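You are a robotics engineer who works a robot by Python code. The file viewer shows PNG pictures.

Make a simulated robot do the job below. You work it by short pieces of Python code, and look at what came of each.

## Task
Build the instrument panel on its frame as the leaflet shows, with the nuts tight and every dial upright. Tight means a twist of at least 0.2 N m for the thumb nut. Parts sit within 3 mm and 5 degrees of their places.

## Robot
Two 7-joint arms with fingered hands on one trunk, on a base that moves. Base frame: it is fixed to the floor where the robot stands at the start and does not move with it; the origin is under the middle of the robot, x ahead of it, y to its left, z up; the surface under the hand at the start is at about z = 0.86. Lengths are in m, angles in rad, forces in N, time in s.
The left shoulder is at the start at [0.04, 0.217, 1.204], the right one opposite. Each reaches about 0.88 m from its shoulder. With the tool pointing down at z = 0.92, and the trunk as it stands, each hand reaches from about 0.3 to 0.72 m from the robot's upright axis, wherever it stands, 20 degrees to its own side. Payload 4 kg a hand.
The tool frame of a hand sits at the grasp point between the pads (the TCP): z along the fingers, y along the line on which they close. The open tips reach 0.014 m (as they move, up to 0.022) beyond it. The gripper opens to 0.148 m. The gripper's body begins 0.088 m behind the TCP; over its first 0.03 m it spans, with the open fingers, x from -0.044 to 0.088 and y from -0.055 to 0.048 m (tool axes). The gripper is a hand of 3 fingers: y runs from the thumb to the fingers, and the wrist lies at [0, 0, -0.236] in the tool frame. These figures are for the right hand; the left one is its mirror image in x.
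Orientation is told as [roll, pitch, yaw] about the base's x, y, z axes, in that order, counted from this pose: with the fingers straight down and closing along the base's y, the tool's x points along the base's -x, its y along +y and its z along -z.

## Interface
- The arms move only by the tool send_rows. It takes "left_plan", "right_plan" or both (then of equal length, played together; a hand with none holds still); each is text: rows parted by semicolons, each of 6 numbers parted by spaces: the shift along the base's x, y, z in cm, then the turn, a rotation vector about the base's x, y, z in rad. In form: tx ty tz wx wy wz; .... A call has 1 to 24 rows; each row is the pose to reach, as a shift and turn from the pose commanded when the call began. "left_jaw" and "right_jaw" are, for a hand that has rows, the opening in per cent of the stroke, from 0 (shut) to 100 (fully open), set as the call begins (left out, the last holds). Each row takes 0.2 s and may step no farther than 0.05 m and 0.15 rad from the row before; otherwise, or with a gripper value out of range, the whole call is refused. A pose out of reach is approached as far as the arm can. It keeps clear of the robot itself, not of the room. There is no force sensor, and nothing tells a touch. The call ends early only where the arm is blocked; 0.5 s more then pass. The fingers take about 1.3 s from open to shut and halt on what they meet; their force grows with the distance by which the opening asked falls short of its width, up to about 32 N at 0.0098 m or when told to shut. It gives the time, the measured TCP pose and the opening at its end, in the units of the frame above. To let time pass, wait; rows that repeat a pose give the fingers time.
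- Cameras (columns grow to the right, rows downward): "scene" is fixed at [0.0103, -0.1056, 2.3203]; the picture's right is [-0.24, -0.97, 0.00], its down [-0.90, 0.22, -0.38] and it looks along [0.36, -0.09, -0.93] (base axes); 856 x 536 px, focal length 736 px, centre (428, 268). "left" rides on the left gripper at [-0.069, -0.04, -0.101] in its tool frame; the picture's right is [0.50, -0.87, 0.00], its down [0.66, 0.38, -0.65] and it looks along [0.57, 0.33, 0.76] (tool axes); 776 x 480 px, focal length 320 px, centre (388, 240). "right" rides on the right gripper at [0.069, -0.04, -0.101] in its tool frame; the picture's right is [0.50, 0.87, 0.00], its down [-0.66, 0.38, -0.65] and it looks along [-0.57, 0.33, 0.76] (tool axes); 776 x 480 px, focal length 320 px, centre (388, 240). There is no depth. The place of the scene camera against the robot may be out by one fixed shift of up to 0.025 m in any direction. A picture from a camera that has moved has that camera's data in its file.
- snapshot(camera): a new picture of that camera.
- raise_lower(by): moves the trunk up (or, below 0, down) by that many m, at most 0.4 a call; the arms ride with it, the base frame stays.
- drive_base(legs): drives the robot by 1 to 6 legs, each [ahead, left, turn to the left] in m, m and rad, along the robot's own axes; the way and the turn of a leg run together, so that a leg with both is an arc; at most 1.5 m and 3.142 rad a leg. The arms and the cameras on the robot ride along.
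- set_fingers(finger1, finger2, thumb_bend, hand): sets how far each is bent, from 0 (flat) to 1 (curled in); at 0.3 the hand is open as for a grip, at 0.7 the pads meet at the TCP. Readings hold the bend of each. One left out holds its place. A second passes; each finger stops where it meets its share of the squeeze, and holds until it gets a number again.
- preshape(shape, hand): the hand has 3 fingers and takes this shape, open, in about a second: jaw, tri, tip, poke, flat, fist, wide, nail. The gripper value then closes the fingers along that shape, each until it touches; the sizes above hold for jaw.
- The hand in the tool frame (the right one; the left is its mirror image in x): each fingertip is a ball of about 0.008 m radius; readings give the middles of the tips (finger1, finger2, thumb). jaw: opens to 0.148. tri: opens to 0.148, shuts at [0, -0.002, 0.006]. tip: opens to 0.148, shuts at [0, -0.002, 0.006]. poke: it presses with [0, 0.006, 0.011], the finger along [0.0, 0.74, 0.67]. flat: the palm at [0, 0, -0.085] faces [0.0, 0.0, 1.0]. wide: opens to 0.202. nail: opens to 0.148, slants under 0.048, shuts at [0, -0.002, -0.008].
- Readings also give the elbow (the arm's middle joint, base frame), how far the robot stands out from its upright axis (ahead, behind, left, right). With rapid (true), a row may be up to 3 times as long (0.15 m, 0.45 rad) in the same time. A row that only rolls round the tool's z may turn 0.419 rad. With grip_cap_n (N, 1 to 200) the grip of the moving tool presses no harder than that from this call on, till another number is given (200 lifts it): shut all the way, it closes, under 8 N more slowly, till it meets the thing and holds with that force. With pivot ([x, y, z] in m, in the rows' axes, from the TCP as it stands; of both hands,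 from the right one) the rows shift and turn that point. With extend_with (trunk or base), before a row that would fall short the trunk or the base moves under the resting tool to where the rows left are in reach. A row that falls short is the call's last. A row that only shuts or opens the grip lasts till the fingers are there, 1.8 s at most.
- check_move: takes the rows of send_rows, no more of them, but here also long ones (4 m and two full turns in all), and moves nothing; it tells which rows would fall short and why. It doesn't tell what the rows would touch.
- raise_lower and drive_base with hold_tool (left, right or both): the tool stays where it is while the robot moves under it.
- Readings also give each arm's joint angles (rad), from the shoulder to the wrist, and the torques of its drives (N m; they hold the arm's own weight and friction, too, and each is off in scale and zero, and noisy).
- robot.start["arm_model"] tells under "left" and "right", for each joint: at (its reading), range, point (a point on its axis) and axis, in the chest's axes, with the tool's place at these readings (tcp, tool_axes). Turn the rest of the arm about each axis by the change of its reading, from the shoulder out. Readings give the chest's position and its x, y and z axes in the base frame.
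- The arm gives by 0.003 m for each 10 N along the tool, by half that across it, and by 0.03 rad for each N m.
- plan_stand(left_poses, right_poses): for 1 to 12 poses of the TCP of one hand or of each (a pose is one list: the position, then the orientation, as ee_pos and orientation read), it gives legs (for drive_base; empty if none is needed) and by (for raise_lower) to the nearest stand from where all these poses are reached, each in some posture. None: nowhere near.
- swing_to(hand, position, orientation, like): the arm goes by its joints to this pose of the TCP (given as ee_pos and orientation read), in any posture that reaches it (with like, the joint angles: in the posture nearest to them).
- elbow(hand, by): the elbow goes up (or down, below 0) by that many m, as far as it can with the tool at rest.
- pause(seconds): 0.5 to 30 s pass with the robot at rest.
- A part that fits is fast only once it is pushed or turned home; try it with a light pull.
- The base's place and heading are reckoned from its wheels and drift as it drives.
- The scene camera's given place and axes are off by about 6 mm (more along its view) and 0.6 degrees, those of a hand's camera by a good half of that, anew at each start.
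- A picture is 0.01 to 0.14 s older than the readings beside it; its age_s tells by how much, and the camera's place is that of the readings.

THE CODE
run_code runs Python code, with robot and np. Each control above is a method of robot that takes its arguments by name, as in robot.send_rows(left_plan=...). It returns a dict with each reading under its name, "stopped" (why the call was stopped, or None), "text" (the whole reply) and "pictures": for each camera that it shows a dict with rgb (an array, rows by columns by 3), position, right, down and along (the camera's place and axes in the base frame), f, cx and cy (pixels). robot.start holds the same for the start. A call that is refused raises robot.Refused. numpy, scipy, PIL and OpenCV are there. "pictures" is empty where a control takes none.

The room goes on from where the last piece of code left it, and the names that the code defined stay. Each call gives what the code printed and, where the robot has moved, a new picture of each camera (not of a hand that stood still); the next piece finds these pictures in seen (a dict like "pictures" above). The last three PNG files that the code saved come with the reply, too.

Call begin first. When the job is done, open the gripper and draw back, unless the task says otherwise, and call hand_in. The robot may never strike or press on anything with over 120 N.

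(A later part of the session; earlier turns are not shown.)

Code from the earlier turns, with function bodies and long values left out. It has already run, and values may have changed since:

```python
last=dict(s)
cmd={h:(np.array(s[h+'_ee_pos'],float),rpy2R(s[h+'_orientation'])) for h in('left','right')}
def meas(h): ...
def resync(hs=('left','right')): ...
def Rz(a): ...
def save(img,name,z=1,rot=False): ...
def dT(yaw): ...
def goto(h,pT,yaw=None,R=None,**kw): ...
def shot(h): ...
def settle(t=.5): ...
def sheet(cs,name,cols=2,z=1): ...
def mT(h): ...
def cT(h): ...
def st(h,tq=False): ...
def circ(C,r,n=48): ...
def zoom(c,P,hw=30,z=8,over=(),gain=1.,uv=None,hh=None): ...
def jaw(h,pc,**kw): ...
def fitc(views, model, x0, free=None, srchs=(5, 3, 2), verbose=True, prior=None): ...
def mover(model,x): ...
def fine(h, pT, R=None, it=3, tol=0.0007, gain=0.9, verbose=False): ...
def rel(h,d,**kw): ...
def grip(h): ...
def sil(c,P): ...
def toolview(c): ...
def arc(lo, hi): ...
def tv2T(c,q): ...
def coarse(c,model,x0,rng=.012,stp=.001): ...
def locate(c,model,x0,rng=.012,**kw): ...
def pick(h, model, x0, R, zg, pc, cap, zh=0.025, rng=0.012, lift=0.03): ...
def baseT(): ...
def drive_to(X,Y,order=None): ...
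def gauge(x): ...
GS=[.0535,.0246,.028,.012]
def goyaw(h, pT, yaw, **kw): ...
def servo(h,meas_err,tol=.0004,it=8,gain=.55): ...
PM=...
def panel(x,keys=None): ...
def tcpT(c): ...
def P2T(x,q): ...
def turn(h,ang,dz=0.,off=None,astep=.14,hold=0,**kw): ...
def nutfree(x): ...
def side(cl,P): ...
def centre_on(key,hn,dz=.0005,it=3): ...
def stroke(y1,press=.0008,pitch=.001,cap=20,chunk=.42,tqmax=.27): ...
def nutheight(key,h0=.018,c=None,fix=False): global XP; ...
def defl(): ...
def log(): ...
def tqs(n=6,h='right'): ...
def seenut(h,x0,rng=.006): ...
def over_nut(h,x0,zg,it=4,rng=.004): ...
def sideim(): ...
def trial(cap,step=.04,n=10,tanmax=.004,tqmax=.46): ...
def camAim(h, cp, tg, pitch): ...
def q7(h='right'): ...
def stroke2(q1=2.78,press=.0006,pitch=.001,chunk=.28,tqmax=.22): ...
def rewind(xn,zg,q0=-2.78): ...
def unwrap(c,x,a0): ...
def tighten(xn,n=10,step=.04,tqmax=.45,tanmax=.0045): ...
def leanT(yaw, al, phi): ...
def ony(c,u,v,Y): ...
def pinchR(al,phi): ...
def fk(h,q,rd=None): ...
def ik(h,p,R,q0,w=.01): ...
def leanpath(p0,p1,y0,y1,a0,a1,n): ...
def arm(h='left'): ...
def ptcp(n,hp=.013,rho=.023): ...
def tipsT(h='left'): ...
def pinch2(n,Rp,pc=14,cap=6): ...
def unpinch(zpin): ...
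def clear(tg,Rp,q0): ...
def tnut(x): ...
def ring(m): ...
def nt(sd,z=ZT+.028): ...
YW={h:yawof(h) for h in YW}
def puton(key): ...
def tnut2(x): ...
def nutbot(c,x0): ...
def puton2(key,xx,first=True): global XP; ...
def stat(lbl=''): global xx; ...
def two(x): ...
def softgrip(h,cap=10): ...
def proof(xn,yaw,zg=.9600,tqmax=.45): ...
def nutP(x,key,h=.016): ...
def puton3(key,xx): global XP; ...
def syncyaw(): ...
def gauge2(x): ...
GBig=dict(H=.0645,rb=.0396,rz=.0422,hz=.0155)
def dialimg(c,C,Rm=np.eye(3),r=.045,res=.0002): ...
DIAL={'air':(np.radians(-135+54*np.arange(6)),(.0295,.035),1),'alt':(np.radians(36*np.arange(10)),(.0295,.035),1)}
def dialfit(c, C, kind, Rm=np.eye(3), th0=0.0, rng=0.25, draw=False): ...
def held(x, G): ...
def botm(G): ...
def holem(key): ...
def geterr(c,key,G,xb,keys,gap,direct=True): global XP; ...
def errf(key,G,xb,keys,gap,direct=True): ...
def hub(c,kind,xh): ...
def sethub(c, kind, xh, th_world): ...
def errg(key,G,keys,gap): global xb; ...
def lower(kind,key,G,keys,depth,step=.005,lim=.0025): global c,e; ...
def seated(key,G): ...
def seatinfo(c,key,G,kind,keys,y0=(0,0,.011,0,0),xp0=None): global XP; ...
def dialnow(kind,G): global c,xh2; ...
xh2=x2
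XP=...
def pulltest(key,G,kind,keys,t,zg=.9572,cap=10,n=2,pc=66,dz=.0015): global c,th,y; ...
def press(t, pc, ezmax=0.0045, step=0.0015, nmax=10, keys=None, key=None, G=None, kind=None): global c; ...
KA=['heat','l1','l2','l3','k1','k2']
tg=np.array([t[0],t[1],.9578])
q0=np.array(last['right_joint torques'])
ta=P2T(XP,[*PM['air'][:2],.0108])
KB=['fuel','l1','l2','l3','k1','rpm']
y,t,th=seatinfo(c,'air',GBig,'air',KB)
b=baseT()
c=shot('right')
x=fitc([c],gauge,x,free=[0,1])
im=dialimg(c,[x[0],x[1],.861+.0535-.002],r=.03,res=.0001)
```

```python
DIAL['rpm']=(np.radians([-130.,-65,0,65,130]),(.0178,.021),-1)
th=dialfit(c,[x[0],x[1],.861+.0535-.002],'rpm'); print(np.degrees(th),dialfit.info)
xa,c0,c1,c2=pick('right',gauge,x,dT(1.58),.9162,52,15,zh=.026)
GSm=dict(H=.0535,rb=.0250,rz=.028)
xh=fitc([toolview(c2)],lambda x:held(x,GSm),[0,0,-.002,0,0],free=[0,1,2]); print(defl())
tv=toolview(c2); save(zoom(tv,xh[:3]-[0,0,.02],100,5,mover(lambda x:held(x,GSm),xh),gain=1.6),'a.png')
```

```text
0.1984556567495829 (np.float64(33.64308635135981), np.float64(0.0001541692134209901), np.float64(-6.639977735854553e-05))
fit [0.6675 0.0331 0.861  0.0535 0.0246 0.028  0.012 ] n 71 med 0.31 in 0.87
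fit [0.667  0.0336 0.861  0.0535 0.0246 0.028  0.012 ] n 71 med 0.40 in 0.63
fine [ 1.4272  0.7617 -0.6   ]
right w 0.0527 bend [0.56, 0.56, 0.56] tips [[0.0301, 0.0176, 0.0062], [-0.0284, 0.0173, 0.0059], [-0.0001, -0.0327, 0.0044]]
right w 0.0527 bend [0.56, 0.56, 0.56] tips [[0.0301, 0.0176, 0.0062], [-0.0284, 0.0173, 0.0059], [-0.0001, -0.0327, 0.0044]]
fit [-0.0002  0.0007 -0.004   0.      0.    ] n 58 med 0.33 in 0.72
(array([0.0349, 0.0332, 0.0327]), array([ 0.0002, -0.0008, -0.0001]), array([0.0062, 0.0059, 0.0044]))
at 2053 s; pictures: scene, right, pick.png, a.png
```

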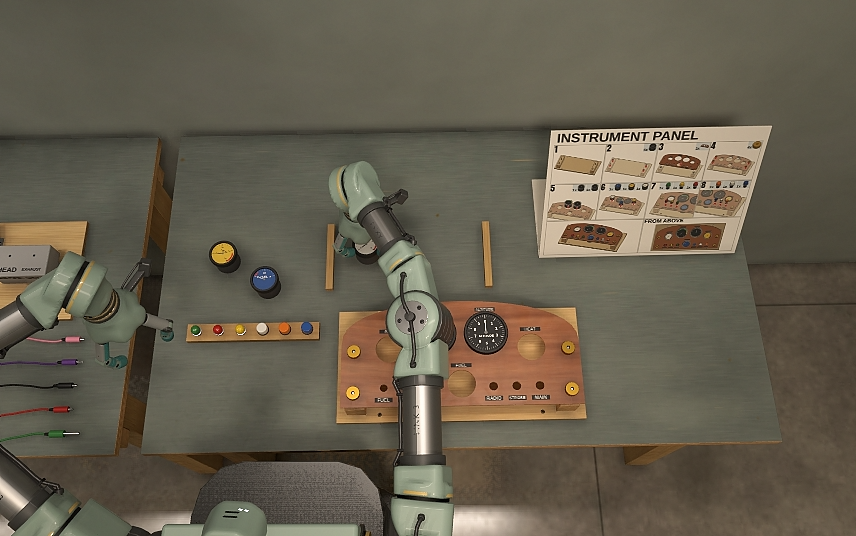

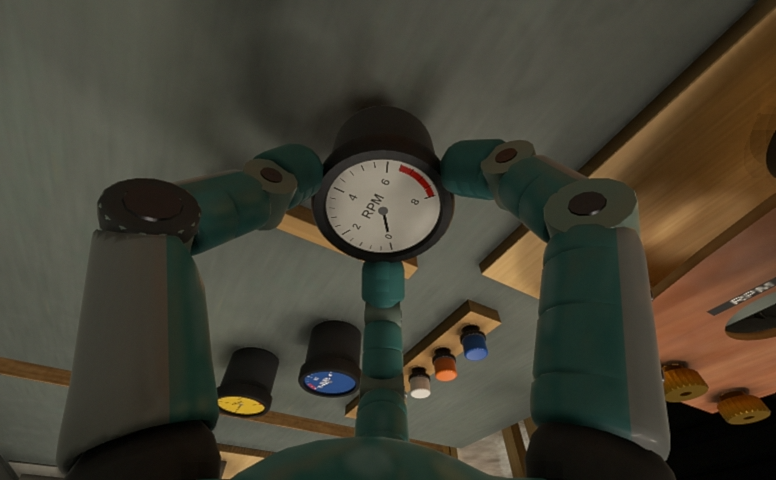

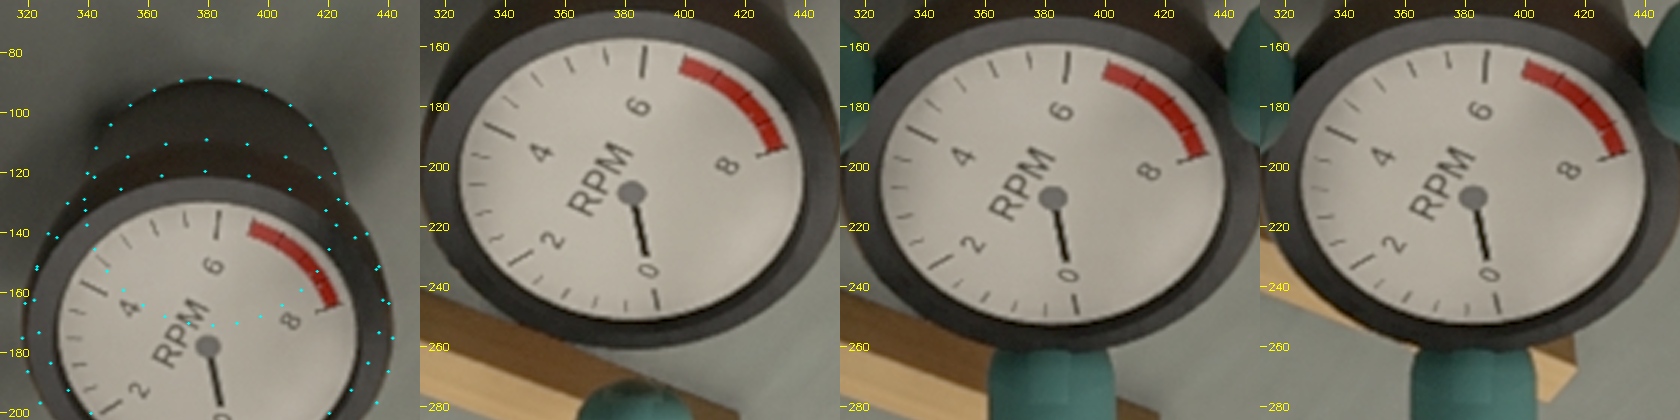

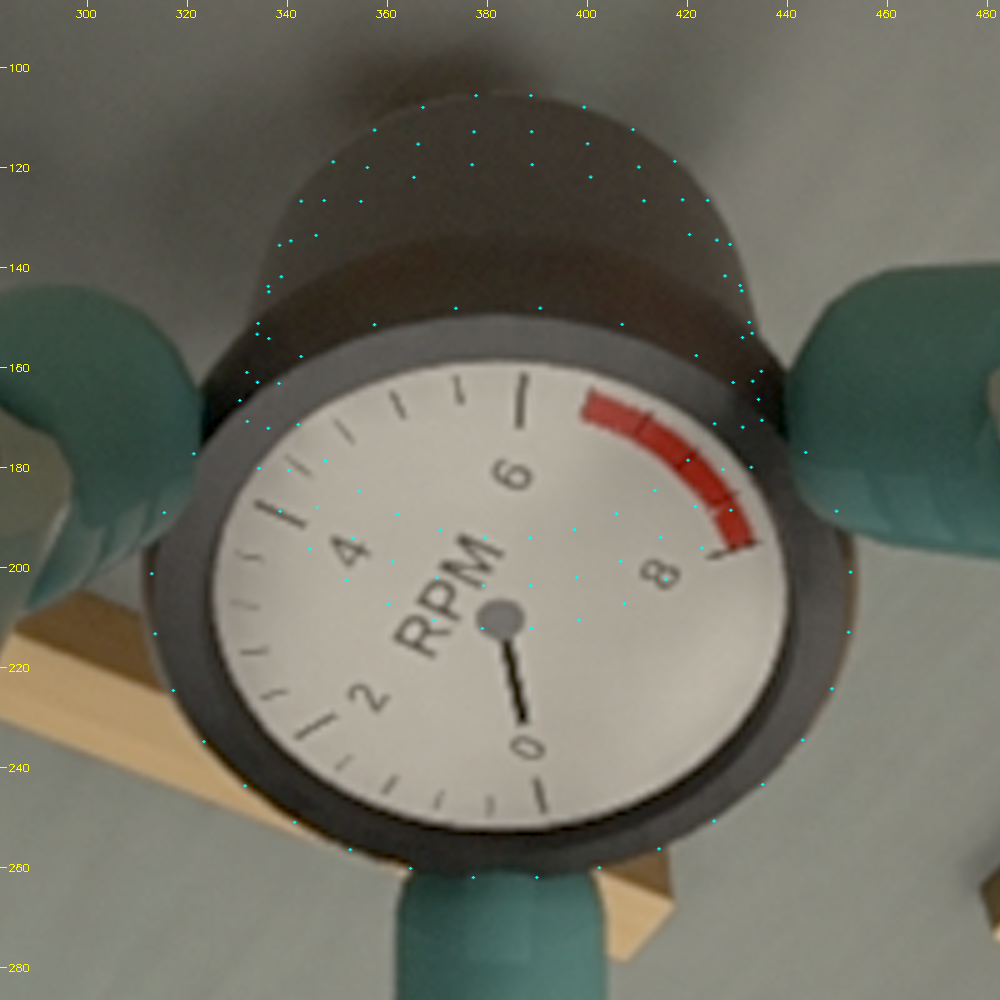

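```python
def g3(x): return [([x[0],x[1],x[2]+x[3]],x[5],'g',1,arc(-1.1,-.05)),([x[0],x[1],x[2]],x[4],'g',1,arc(.3,1.1)),([x[0],x[1],x[2]+x[3]-x[6]],x[5],'g',1,arc(.0,.45))]+[([x[0],x[1],x[2]+z],x[4],'g',1,sil) for z in (.005,.010,.015,.02)]
for views in ([c],[c0],[c,c0]):
    xx=fitc(views,g3,np.r_[xa[:2],.861,.0535,.0256,.028,.011],free=[0,1,3,4,5] if len(views)==1 else [0,1,2,3,4,5],srchs=(3,2,1.5))
    print(xx[2]+xx[3]-tcpT(c0)[0][2])
xx=fitc([c0],g3,np.r_[xa[:2],.861,.0535,.0256,.028,.011],free=[0,1,2,3,5],srchs=(3,2,1.5)); print(xx[2]+xx[3]-tcpT(c0)[0][2])
sheet([zoom(cc,np.r_[xx[:2],.89],90,5,mover(g3,xx),gain=1.7) for cc in (c,c0)],'a.png')
```

```text
fit [0.6657 0.0368 0.861  0.0433 0.0285 0.0297 0.011 ] n 79 med 0.22 in 0.85
-0.01133924227891725
fit [0.6679 0.0344 0.861  0.0489 0.0262 0.0287 0.011 ] n 78 med 0.18 in 0.87
-0.005693756989584853
fit [0.667  0.0359 0.8576 0.0498 0.0268 0.0294 0.011 ] n 147 med 0.39 in 0.73
-0.008246402474015091
fit [0.6688 0.0328 0.8646 0.0478 0.0256 0.0281 0.011 ] n 79 med 0.21 in 0.85
-0.0032159790312839
at 2053 s; pictures: a.png
```

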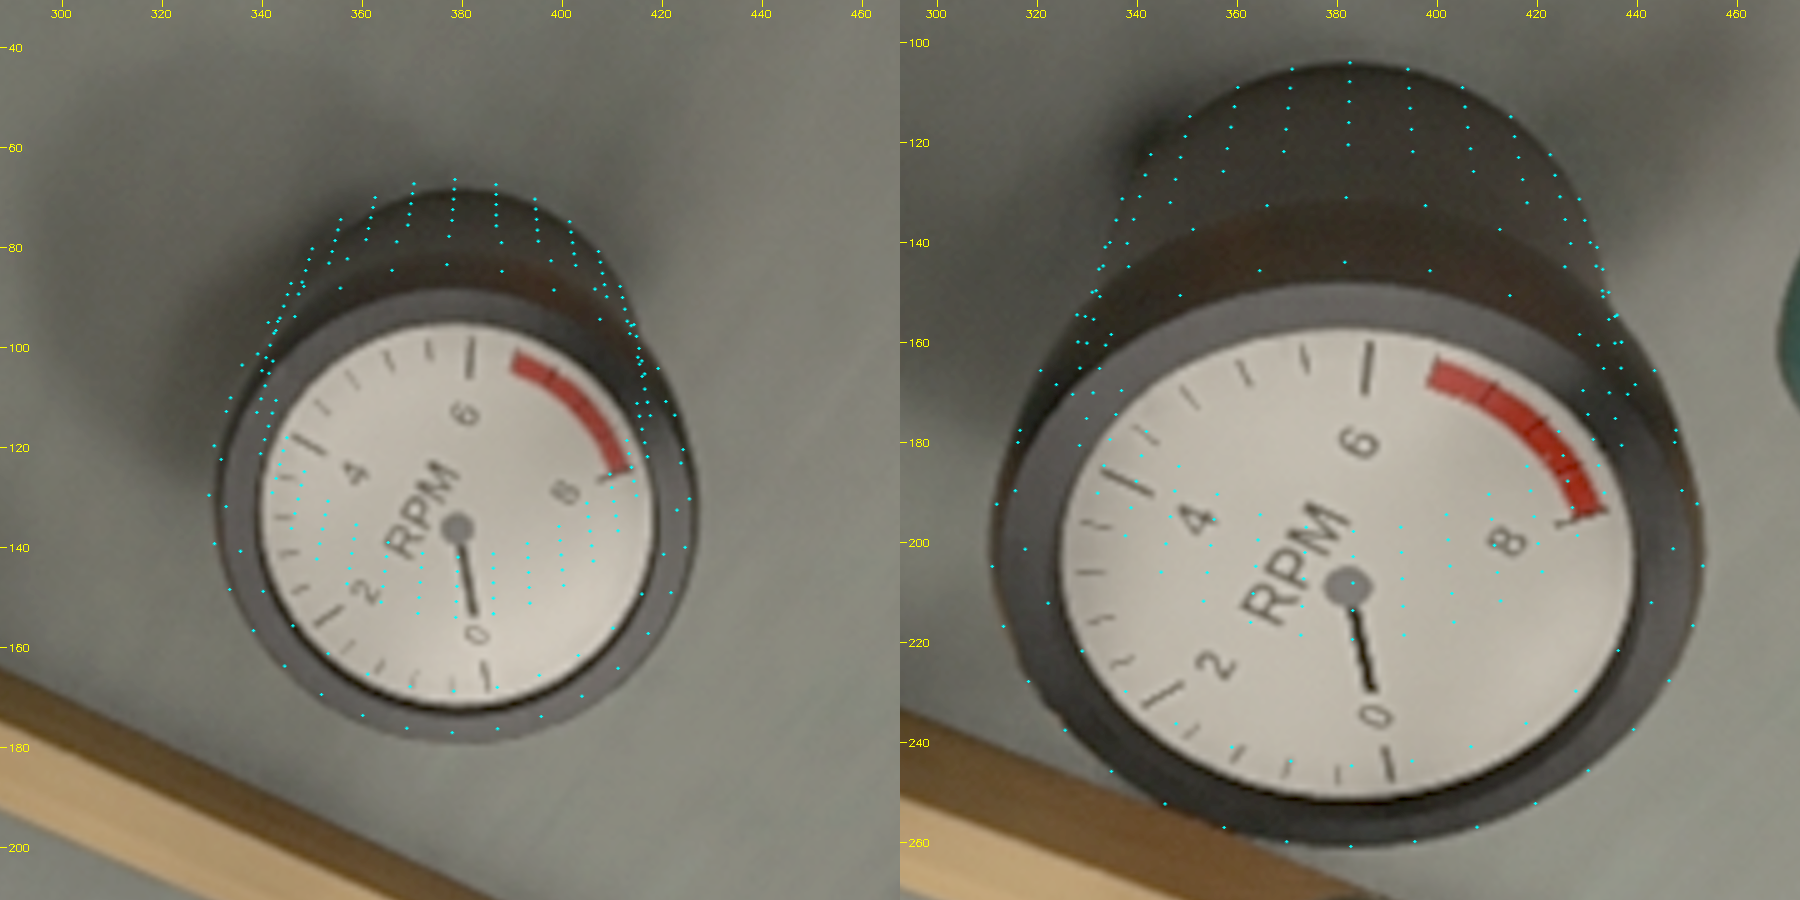

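```python
def heldS(c,x0=None):
    tv=toolview(c); x0=np.r_[0,0,-.051,.048,.0256,.0281,.011] if x0 is None else x0
    return fitc([tv],g3,x0,free=[0,1,2,3],srchs=(3,2,1.5))
xs=heldS(c2); print(xs[2]+xs[3])
rel('right',[0,0,1.035-cT('right')[2]],step=.02)
ho=P2T(XP,[*PM['rpm'][:2],0]); goyaw('right',[ho[0],ho[1],1.025],1.58+.008,step=.02,hold=1); fine('right',[ho[0],ho[1],1.02],dT(YW['right']))
c=shot('right'); xs=heldS(c,xs); print(xs[2]+xs[3]); grip('right')
save(zoom(c,None,388,2,mover(lambda x:panel(x),XP),uv=(388,240),hh=240,gain=1.3),'a.png')
```

```text
fit [-0.0009  0.0002 -0.0515  0.048   0.0256  0.0281  0.011 ] n 77 med 0.31 in 0.84
-0.0034264583545944027
fit [-0.001   0.0001 -0.0514  0.0482  0.0256  0.0281  0.011 ] n 74 med 0.22 in 0.89
-0.0031813674103581407
right w 0.0526 bend [0.56, 0.56, 0.56] tips [[0.0301, 0.0176, 0.0062], [-0.0284, 0.0173, 0.0059], [-0.0001, -0.0327, 0.0044]]
at 2060 s; pictures: scene, right, a.png
```

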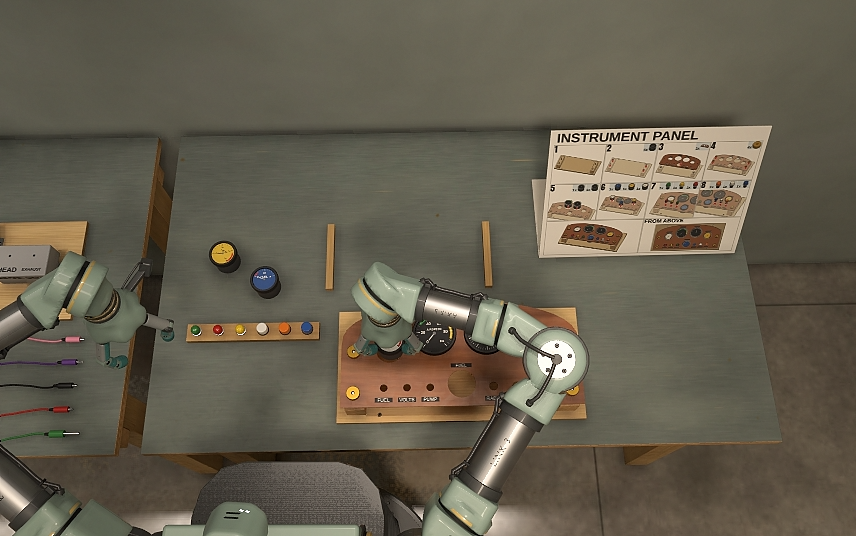

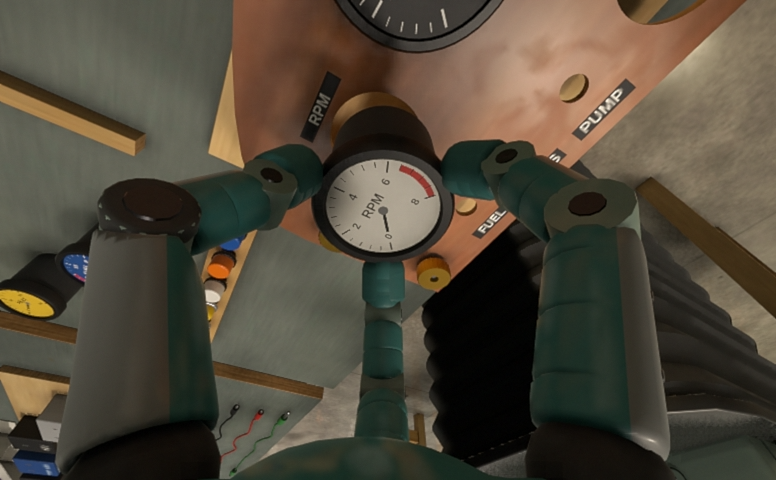

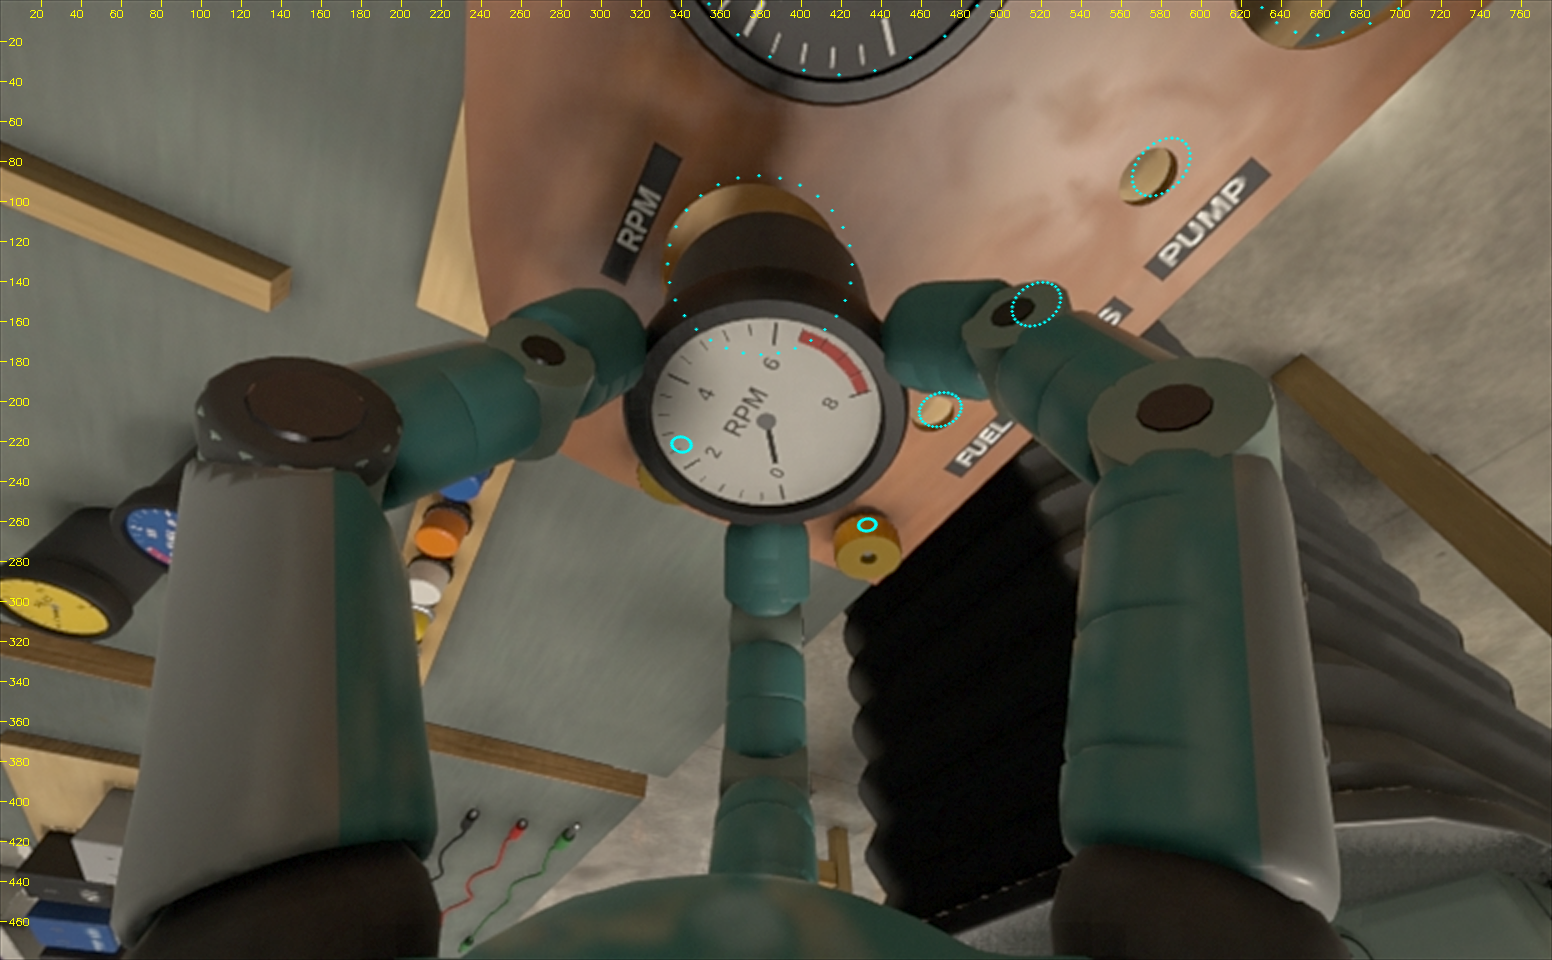

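```python
def panelfit(c,keys,rng=.008,free=(0,1,2,5)):
    global XP
    x0=coarse(c,lambda x:panel(x,keys),XP,rng); XP=fitc([c],lambda x:panel(x,keys),x0,free=list(free),srchs=(4,2,1.5)); return XP
KE=['l1','l2','l3','fuel']
panelfit(c,['l1','l3','rpm','fuel'])
GSm=dict(H=.049,rb=.0256,rz=.0281)
xh=np.r_[xs[:2],xs[2]+xs[3],0,0]; xb=xs[:3].copy()
th=dialfit(c,tv2T(c,xh[:3]-[0,0,.002]),'rpm',Rz(XP[5])); print(np.degrees(th),dialfit.info)
turn('right',-th-np.radians(.5),hold=1)
c,e=servo('right',errf('rpm',GSm,xb,KE,.012))
th=dialfit(c,tv2T(c,xh[:3]-[0,0,.002]),'rpm',Rz(XP[5])); print(np.degrees(th),XP)
sheet([zoom(c,None,250,2,mover(lambda x:panel(x),XP)+[circ(tv2T(c,xb),GSm['rb'])],uv=(450,140),hh=140,gain=1.3),dialfit.pic],'a.png')
```

```text
fit [ 0.3583 -0.1527  0.9414  0.      0.      0.0028] n 45 med 0.13 in 0.82
0.35758273168069155 (np.float64(32.26919277291638), np.float64(-0.00019359464092450832), np.float64(0.00031480696735134605))
   hole [ 0.4442 -0.0175  0.9389] direct-panel [-3.3 -1.4] [33.    0.32  0.85]
  err mm [  1.07   2.02 -17.66] z 1.0200
   hole [ 0.4423 -0.0151  0.9402] direct-panel [ 0.7 -0.2] [63.    0.21  0.78]
  err mm [ 1.08  1.65 -1.67] z 1.0053
   hole [ 0.445  -0.0155  0.9403] direct-panel [ 0.6 -0.1] [61.    0.23  0.74]
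  err mm [ 0.32  1.06 -0.13] z 1.0038
   hole [ 0.444  -0.0153  0.9404] direct-panel [ 0.6 -0.2] [63.    0.24  0.75]
  err mm [ 0.78  0.18 -0.2 ] z 1.0040
   hole [ 0.444  -0.0152  0.9404] direct-panel [ 0.6 -0.2] [70.    0.27  0.79]
  err mm [0.64 0.35 0.  ] z 1.0038
   hole [ 0.444  -0.0159  0.941 ] direct-panel [ 0.6 -0.1] [72.    0.26  0.83]
  err mm [-0.41  0.08 -0.46] z 1.0049
   hole [ 0.443  -0.0161  0.9402] direct-panel [ 0.6 -0.1] [71.    0.21  0.83]
  err mm [ 0.22  0.61 -0.12] z 1.0037
   hole [ 0.4431 -0.0161  0.9402] direct-panel [ 0.6 -0.1] [65.    0.26  0.82]
  err mm [0.08 0.4  0.43] z 1.0032
   hole [ 0.4431 -0.0161  0.9402] direct-panel [ 0.6 -0.1] [70.    0.2   0.81]
  end err mm [-0.05  0.16  0.23]
-0.5944707180108395 [ 0.3578 -0.1539  0.9402  0.      0.      0.01  ]
at 2066 s; pictures: scene, right, a.png
```

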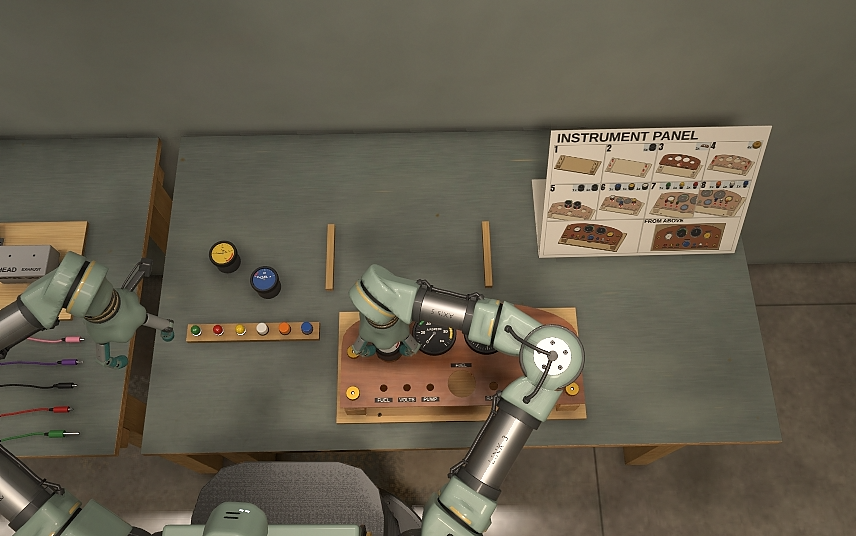

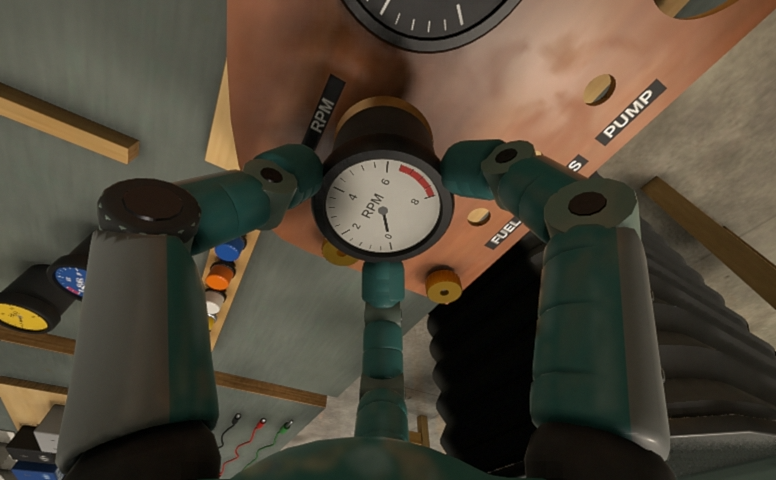

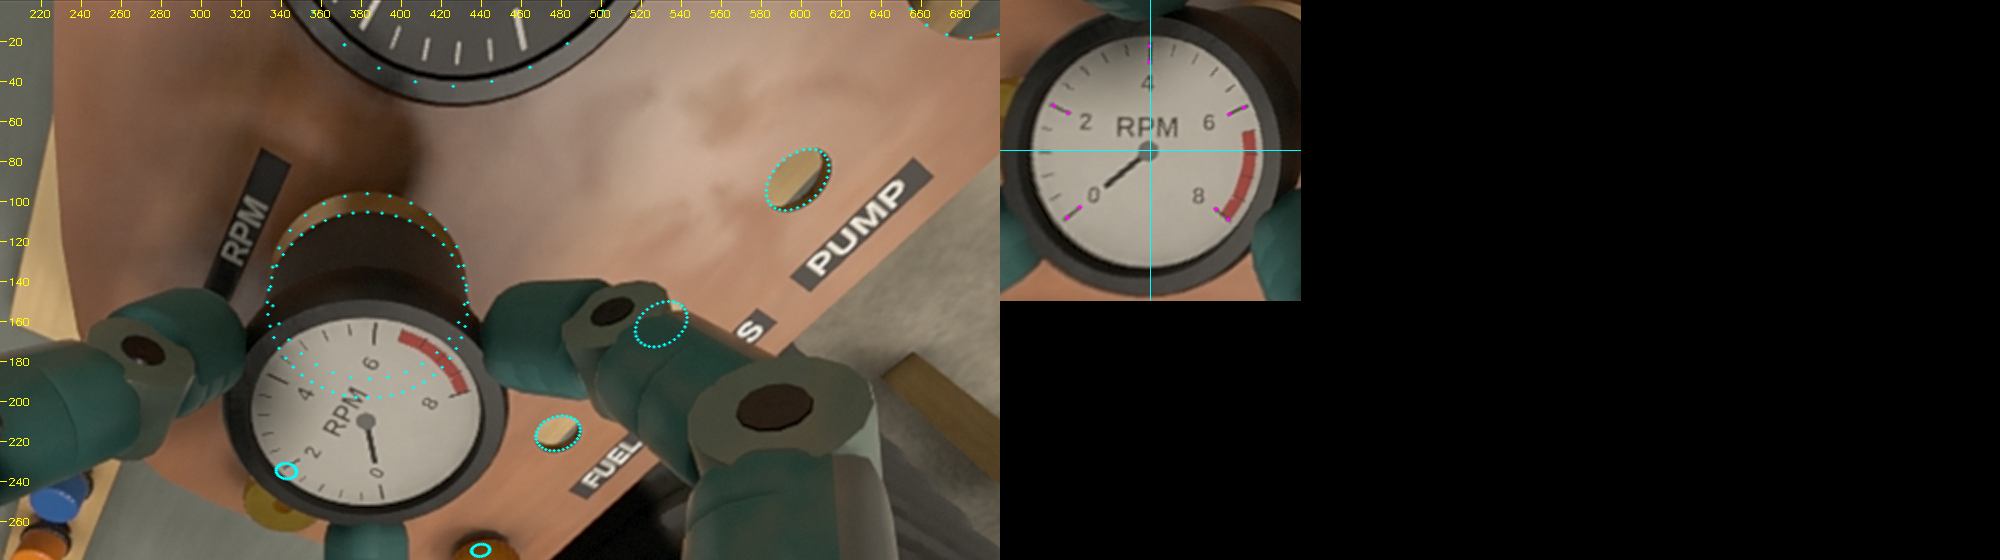

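```python
KE=['l1','l3','fuel']
ho,hd,B,_=geterr.v; errg.off=np.r_[(hd-ho)[:2]*.8,0]
print(sethub(c,'rpm',xh,th))
c,e=servo('right',errg('rpm',GSm,KE,.006),tol=.0005,it=5)
ho,hd,B,_=geterr.v; print((hd-ho)*1e3); errg.off=np.r_[(hd-ho)[:2]*.8,0]
ok=lower('rpm','rpm',GSm,KE,.005,step=.002,lim=.0015); print(ok)
save(zoom(c,None,110,6,mover(lambda x:panel(x,['rpm']),XP)+[circ(tv2T(c,xb),GSm['rb'])],uv=(384,150),hh=70,gain=1.5),'a.png')
```

```text
[ 0.0004  0.0001 -1.5765]
  err mm [-0.15  0.07 -5.72] z 1.0034
  err mm [-0.76 -0.57 -1.4 ] z 0.9992
  err mm [-0.05 -0.03 -1.72] z 0.9996
  err mm [0.3  0.17 0.08] z 0.9985
[ 0.5396 -0.2129  0.    ]
z 0.9975 e [ 0.2 -0.2 -4.3] hub [ 0.  -0.   0.1] ez 3.1 w 0.0527 rad [34.9 33.2 32.7] tipz [6.2 5.9 4.4]
z 0.9938 e [-0.1  0.1 -1.6] hub [ 0.  -0.3 -0.7] ez 1.4 w 0.0514 rad [31.8 31.3 31.7] tipz [5.2 4.5 5.5]
z 0.9924 e [ 0.4 -0.9 -0.3] hub [-0.2 -0.6 -2.8] ez 2.0 w 0.0492 rad [30.6 30.3 30.7] tipz [4.6 4.9 4.8]
z 0.9924 e [ 0.1 -0.1  1.3] hub [ -0.2  -0.3 -12.2] ez 4.0 w 0.048 rad [30.6 30.3 29.4] tipz [4.6 4.9 5.1]
z 0.9884 e [-1.6  1.6  4.9] hub [ -0.2  -0.3 -12.4] ez 2.0 w 0.048 rad [30.6 30.3 29.4] tipz [4.6 4.9 5.1]
True
at 2071 s; pictures: scene, right, a.png
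```

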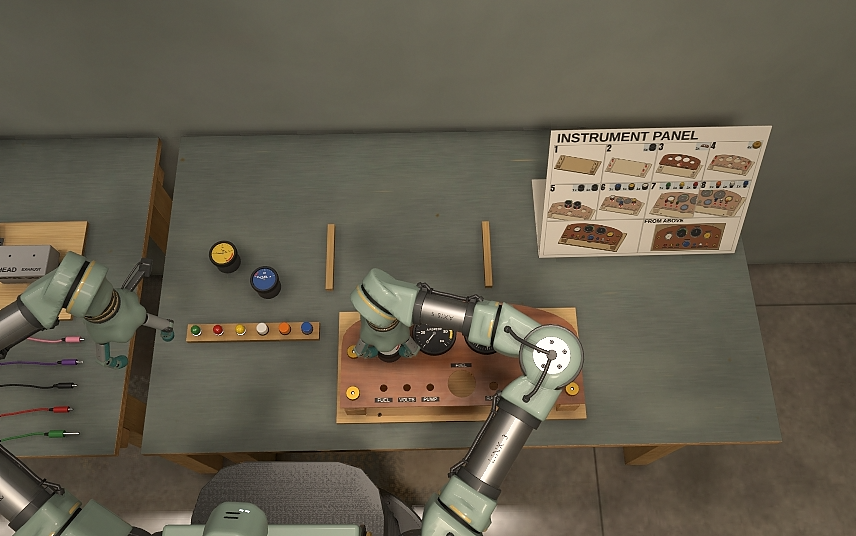

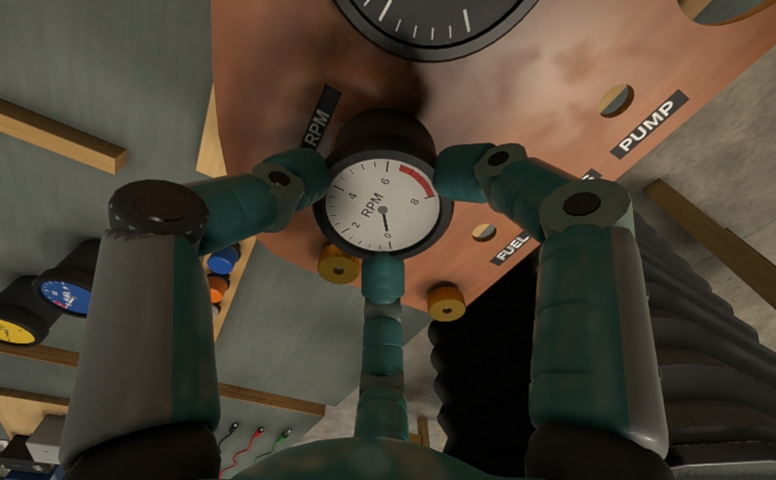

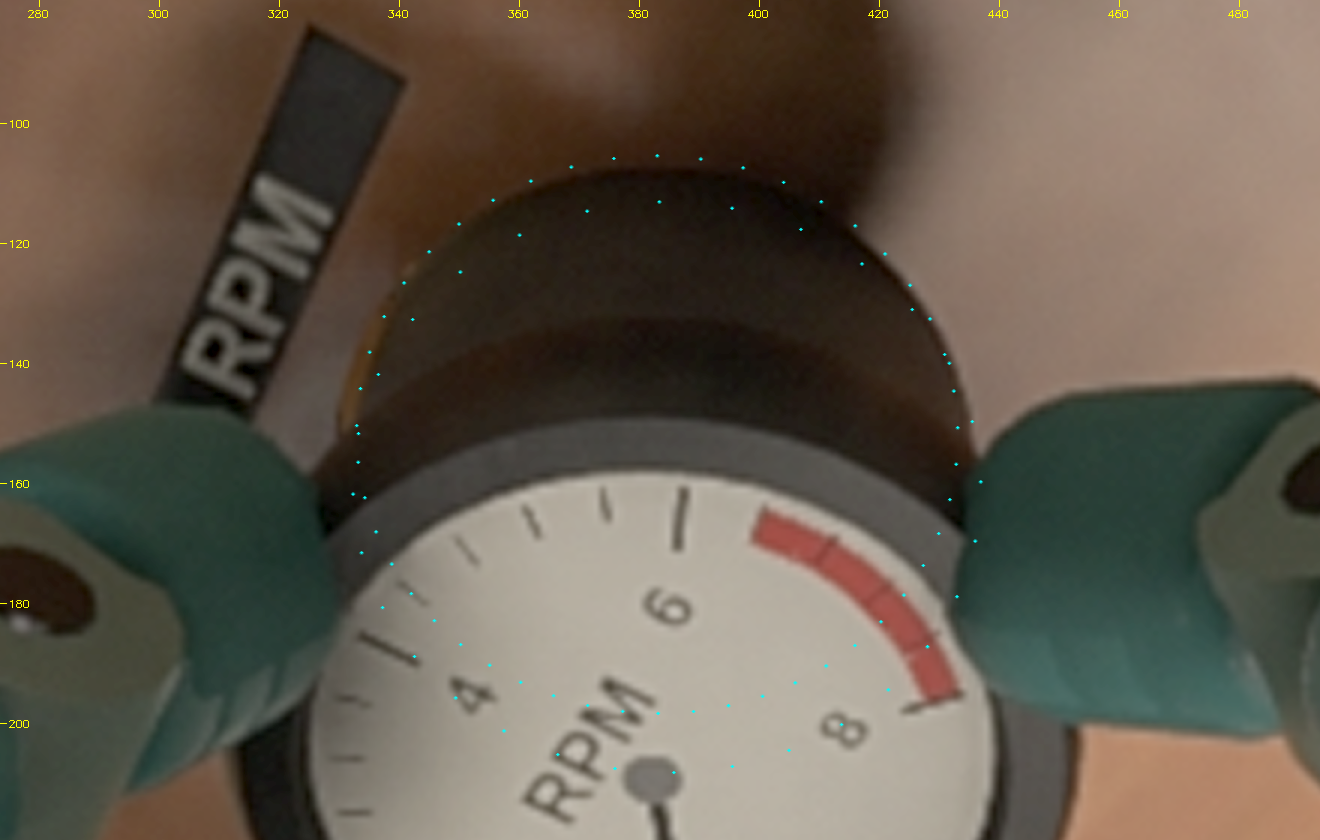

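```python
def down2(kind,zend,step=.004,lim=.002,ezl=.0055):
    global c
    c=shot('right'); h0=hub(c,kind,xh); n=0
    while mT('right')[0][2]>zend+.0008 and n<16:
        n+=1; dz=-min(step,mT('right')[0][2]-zend); h=hub(c,kind,xh)
        rel('right',[0,0,dz],step=.0025,hold=1); c=shot('right'); h=hub(c,kind,xh); ez=(meas('right')[0]-cmd['right'][0])[2]
        print('p',np.round(mT('right')[0],4),'hub',np.round((h-h0)*1e3,1),'ez %.1f'%(ez*1e3),'w',last['right_width'],'tq',np.round(last['right_joint torques'][:4],1),'tipz',np.round(defl()[2]*1e3,1))
        if np.linalg.norm((h-h0)[:2])>lim or ez>ezl: return False
    return True
print(down2('rpm',.966))
XP[:]=[0.3578,-0.1539,0.9405,0,0,0.009]; panelfit(c,['l1','l3','l2'],rng=.004,free=(0,1))
save(zoom(c,None,388,2,mover(lambda x:panel(x),XP),uv=(388,240),hh=240,gain=1.3),'a.png')
```

```text
p [ 0.4444 -0.0157  0.9835] hub [-0.2  0.  -8.6] ez 1.1 w 0.0479 tq [12.9 -0.8  7.  -0.2] tipz [4.6 4.9 5.1]
p [ 0.4463 -0.0159  0.9804] hub [-0.6 -0.1  6.3] ez 2.0 w 0.0479 tq [13.  -0.7  7.  -0.2] tipz [5.1 5.8 5.1]
p [ 0.4433 -0.0143  0.9771] hub [-0.8 -0.   2.3] ez 2.7 w 0.048 tq [13.  -0.8  6.9  0. ] tipz [5.1 4.7 5.1]
p [ 0.4434 -0.0158  0.9714] hub [ -0.9  -0.2 -17.5] ez 1.0 w 0.0478 tq [12.9 -0.7  6.9  0. ] tipz [4.6 5.6 5.1]
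p [ 0.4434 -0.0159  0.9689] hub [ -1.2  -0.2 -22.5] ez 2.5 w 0.0474 tq [13.  -1.5  7.3  0. ] tipz [4.6 5.6 5.1]
p [ 0.4437 -0.015   0.9658] hub [-1.7 -0.3 -6.4] ez 2.3 w 0.0474 tq [12.9 -0.5  6.9  0. ] tipz [4.6 5.1 5.1]
True
fit [ 0.3558 -0.1528  0.9405  0.      0.      0.009 ] n 59 med 0.47 in 0.63
at 2076 s; pictures: scene, right, a.png
```

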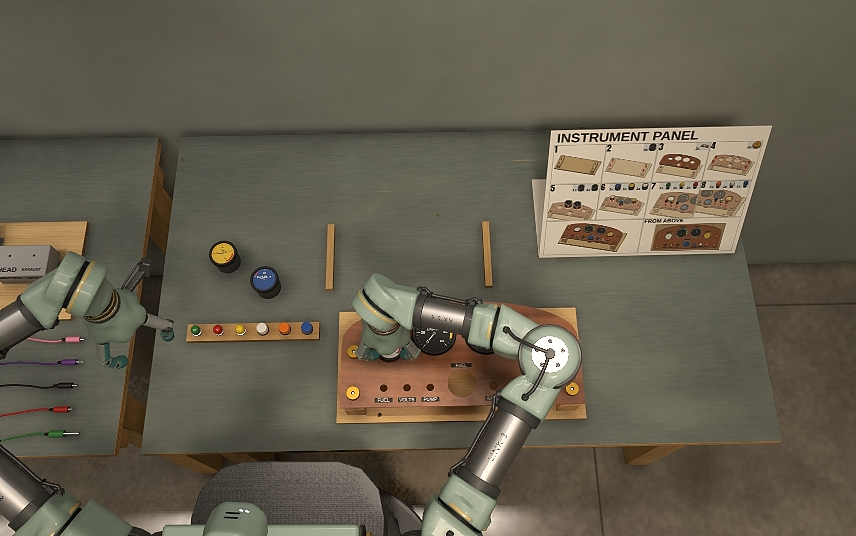

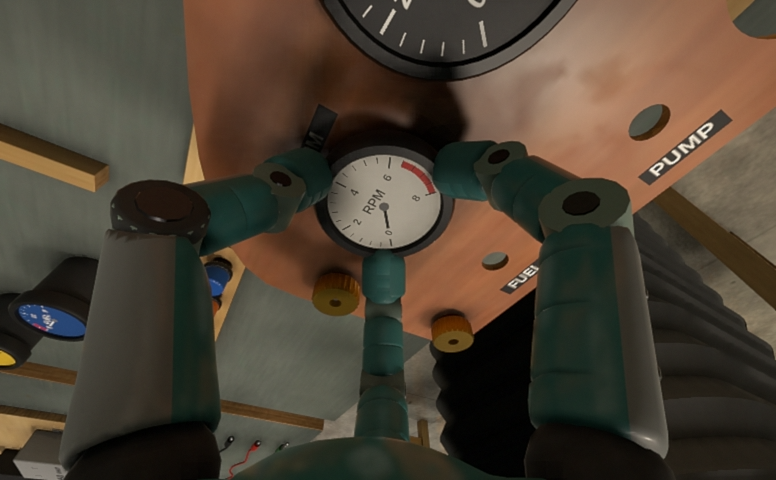

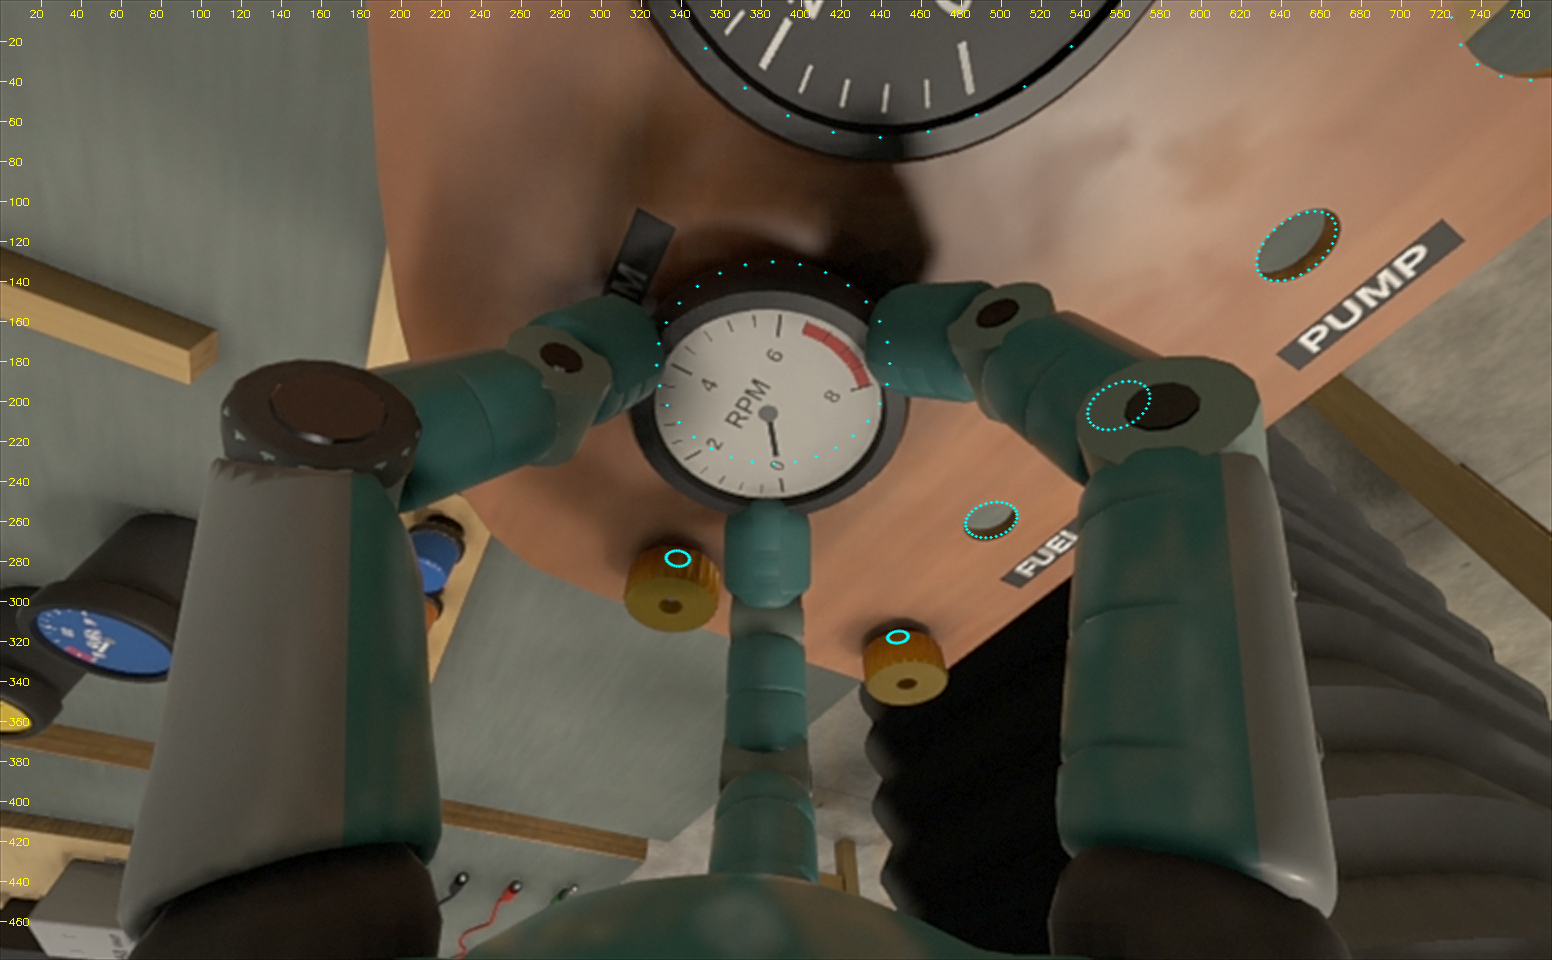

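```python
def topring(G): return lambda x:[(np.array(x[:3]),G['rz'],'g',1,arc(-1.1,-.05)),(np.array(x[:3])-[0,0,.011],G['rz'],'rgb',0,arc(.0,.45))]
def dialnow(kind,G,keys):
    global c,xh2,XP
    c=shot('right'); tv=toolview(c)
    XP=fitc([c],lambda x:panel(x,keys),XP,free=[0,1,2,5],srchs=(3,2,1.5),verbose=False); pi_=fitc.info
    xh2=fitc([tv],topring(G),xh2[:3],free=[0,1,2],verbose=False)
    th=dialfit(c,tv2T(c,xh2[:3]-[0,0,.002]),kind,Rz(XP[5])); print('dial deg %.2f'%np.degrees(th),np.round(dialfit.info,4),'top over panel %.1f'%((tv2T(c,xh2[:3])[2]-XP[2])*1e3),'xh',np.round(xh2*1e3,1),'XP',np.round(XP[[0,1,2,5]],4),np.round(pi_,2)); return th
xh2=xh[:3].copy(); KE=['l1','l3','fuel']
th=dialnow('rpm',GSm,KE)
if abs(th)>.012: turn('right',-th,hold=2); th=dialnow('rpm',GSm,KE)
for k in range(3):
    rel('right',[0,0,-.0022],step=.002,hold=1); log(); print('z',mT('right')[0][2],last['right_joint torques']); th=dialnow('rpm',GSm,KE)
save(dialfit.pic,'b.png',2)
```

```text
dial deg -1.76 [30.8231  0.0001  0.0001] top over panel 18.6 xh [-1.3  0.6 -5.5] XP [ 0.357  -0.1528  0.9417  0.0113] [70.    0.16  0.9 ]
dial deg -0.15 [31.5254  0.0001  0.0001] top over panel 18.7 xh [-1.2  0.6 -5.6] XP [ 0.3566 -0.1529  0.9419  0.0084] [71.    0.16  0.93]
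yaw 1.60 tq7 0.00 w 0.0474 rad [32.1 29.4 29.4] tan [-1.2 -2.  -0.4] z [6.2 4.8 5.1] err [1.  2.  2.2] yawerr -0.000
z 0.9635 [12.98, -0.48, 6.96, -0.18, -0.1, -0.2, 0.0]
dial deg 0.48 [30.8128 -0.0003  0.0004] top over panel 17.8 xh [-2.4  0.  -4.6] XP [ 0.3578 -0.1525  0.9411  0.0066] [71.    0.16  0.94]
yaw 1.60 tq7 0.10 w 0.0473 rad [32.1 29.4 29.4] tan [-1.2 -2.  -0.4] z [6.2 4.8 5.1] err [1.  0.7 3.1] yawerr -0.000
z 0.9622 [12.89, -0.35, 6.76, 0.11, -0.04, -0.08, 0.1]
dial deg 0.32 [29.9168 -0.0004  0.0005] top over panel 15.4 xh [-2.5 -0.  -4.6] XP [ 0.3585 -0.1536  0.9422  0.0069] [71.    0.16  0.93]
yaw 1.60 tq7 0.16 w 0.0460 rad [30.7 28.8 27. ] tan [-0.8 -1.1  0.2] z [5.  5.6 4.1] err [0.2 3.7 6.2] yawerr 0.004
z 0.9631 [9.63, -1.85, 3.77, -0.18, -0.3, -0.68, 0.16]
dial deg -4.95 [10.4878  0.0021  0.0005] top over panel 21.5 xh [-4.4 -1.8 -0.5] XP [ 0.3593 -0.1519  0.9411  0.0099] [50.    0.17  0.96]
at 2079 s; pictures: scene, b.png
```

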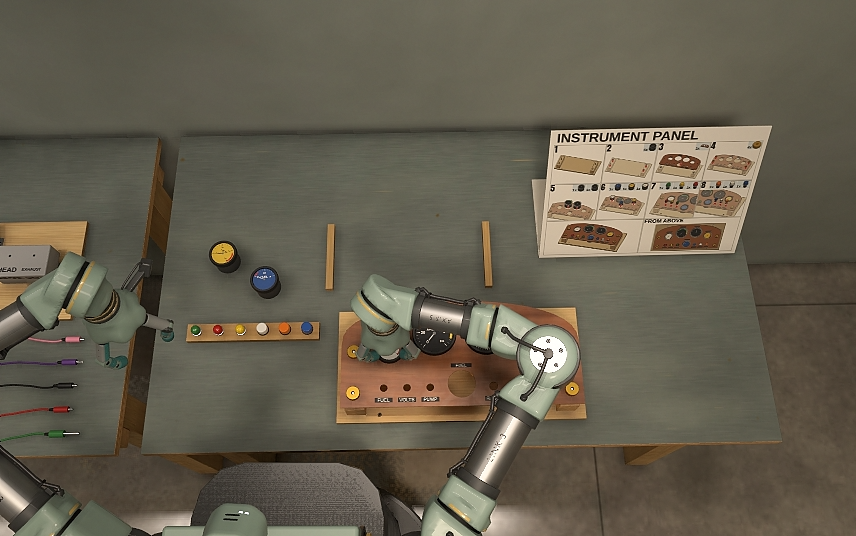

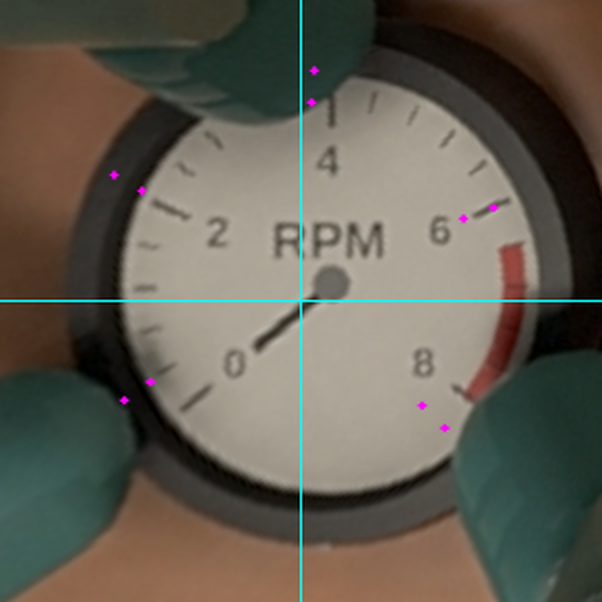

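```python
rel('right',[0,0,.003],jaw=46,hold=3); settle(); rel('right',[0,0,.022],step=.01,jaw=52,hold=1)
c=shot('right'); panelfit(c,['l1','l3','fuel'],rng=.004)
y,t,th=seatinfo(c,'rpm',GSm,'rpm',['l1','l2','l3','fuel'])
sheet([zoom(c,t,100,4,mover(seated('rpm',GSm),y),gain=1.5),dialfit.pic],'a.png')
```

```text
fit [ 0.3576 -0.1535  0.9397  0.      0.      0.0093] n 67 med 0.17 in 0.85
fit [ 0.3576 -0.1535  0.9397  0.      0.      0.0095] n 72 med 0.20 in 0.81
fit [ 0.0006 -0.0004  0.0117  0.      0.    ] n 53 med 0.22 in 0.85
dial deg 0.29 [36.7283 -0.      0.0001] top [ 0.4436 -0.0161  0.9514]
at 2082 s; pictures: scene, right, a.png
```

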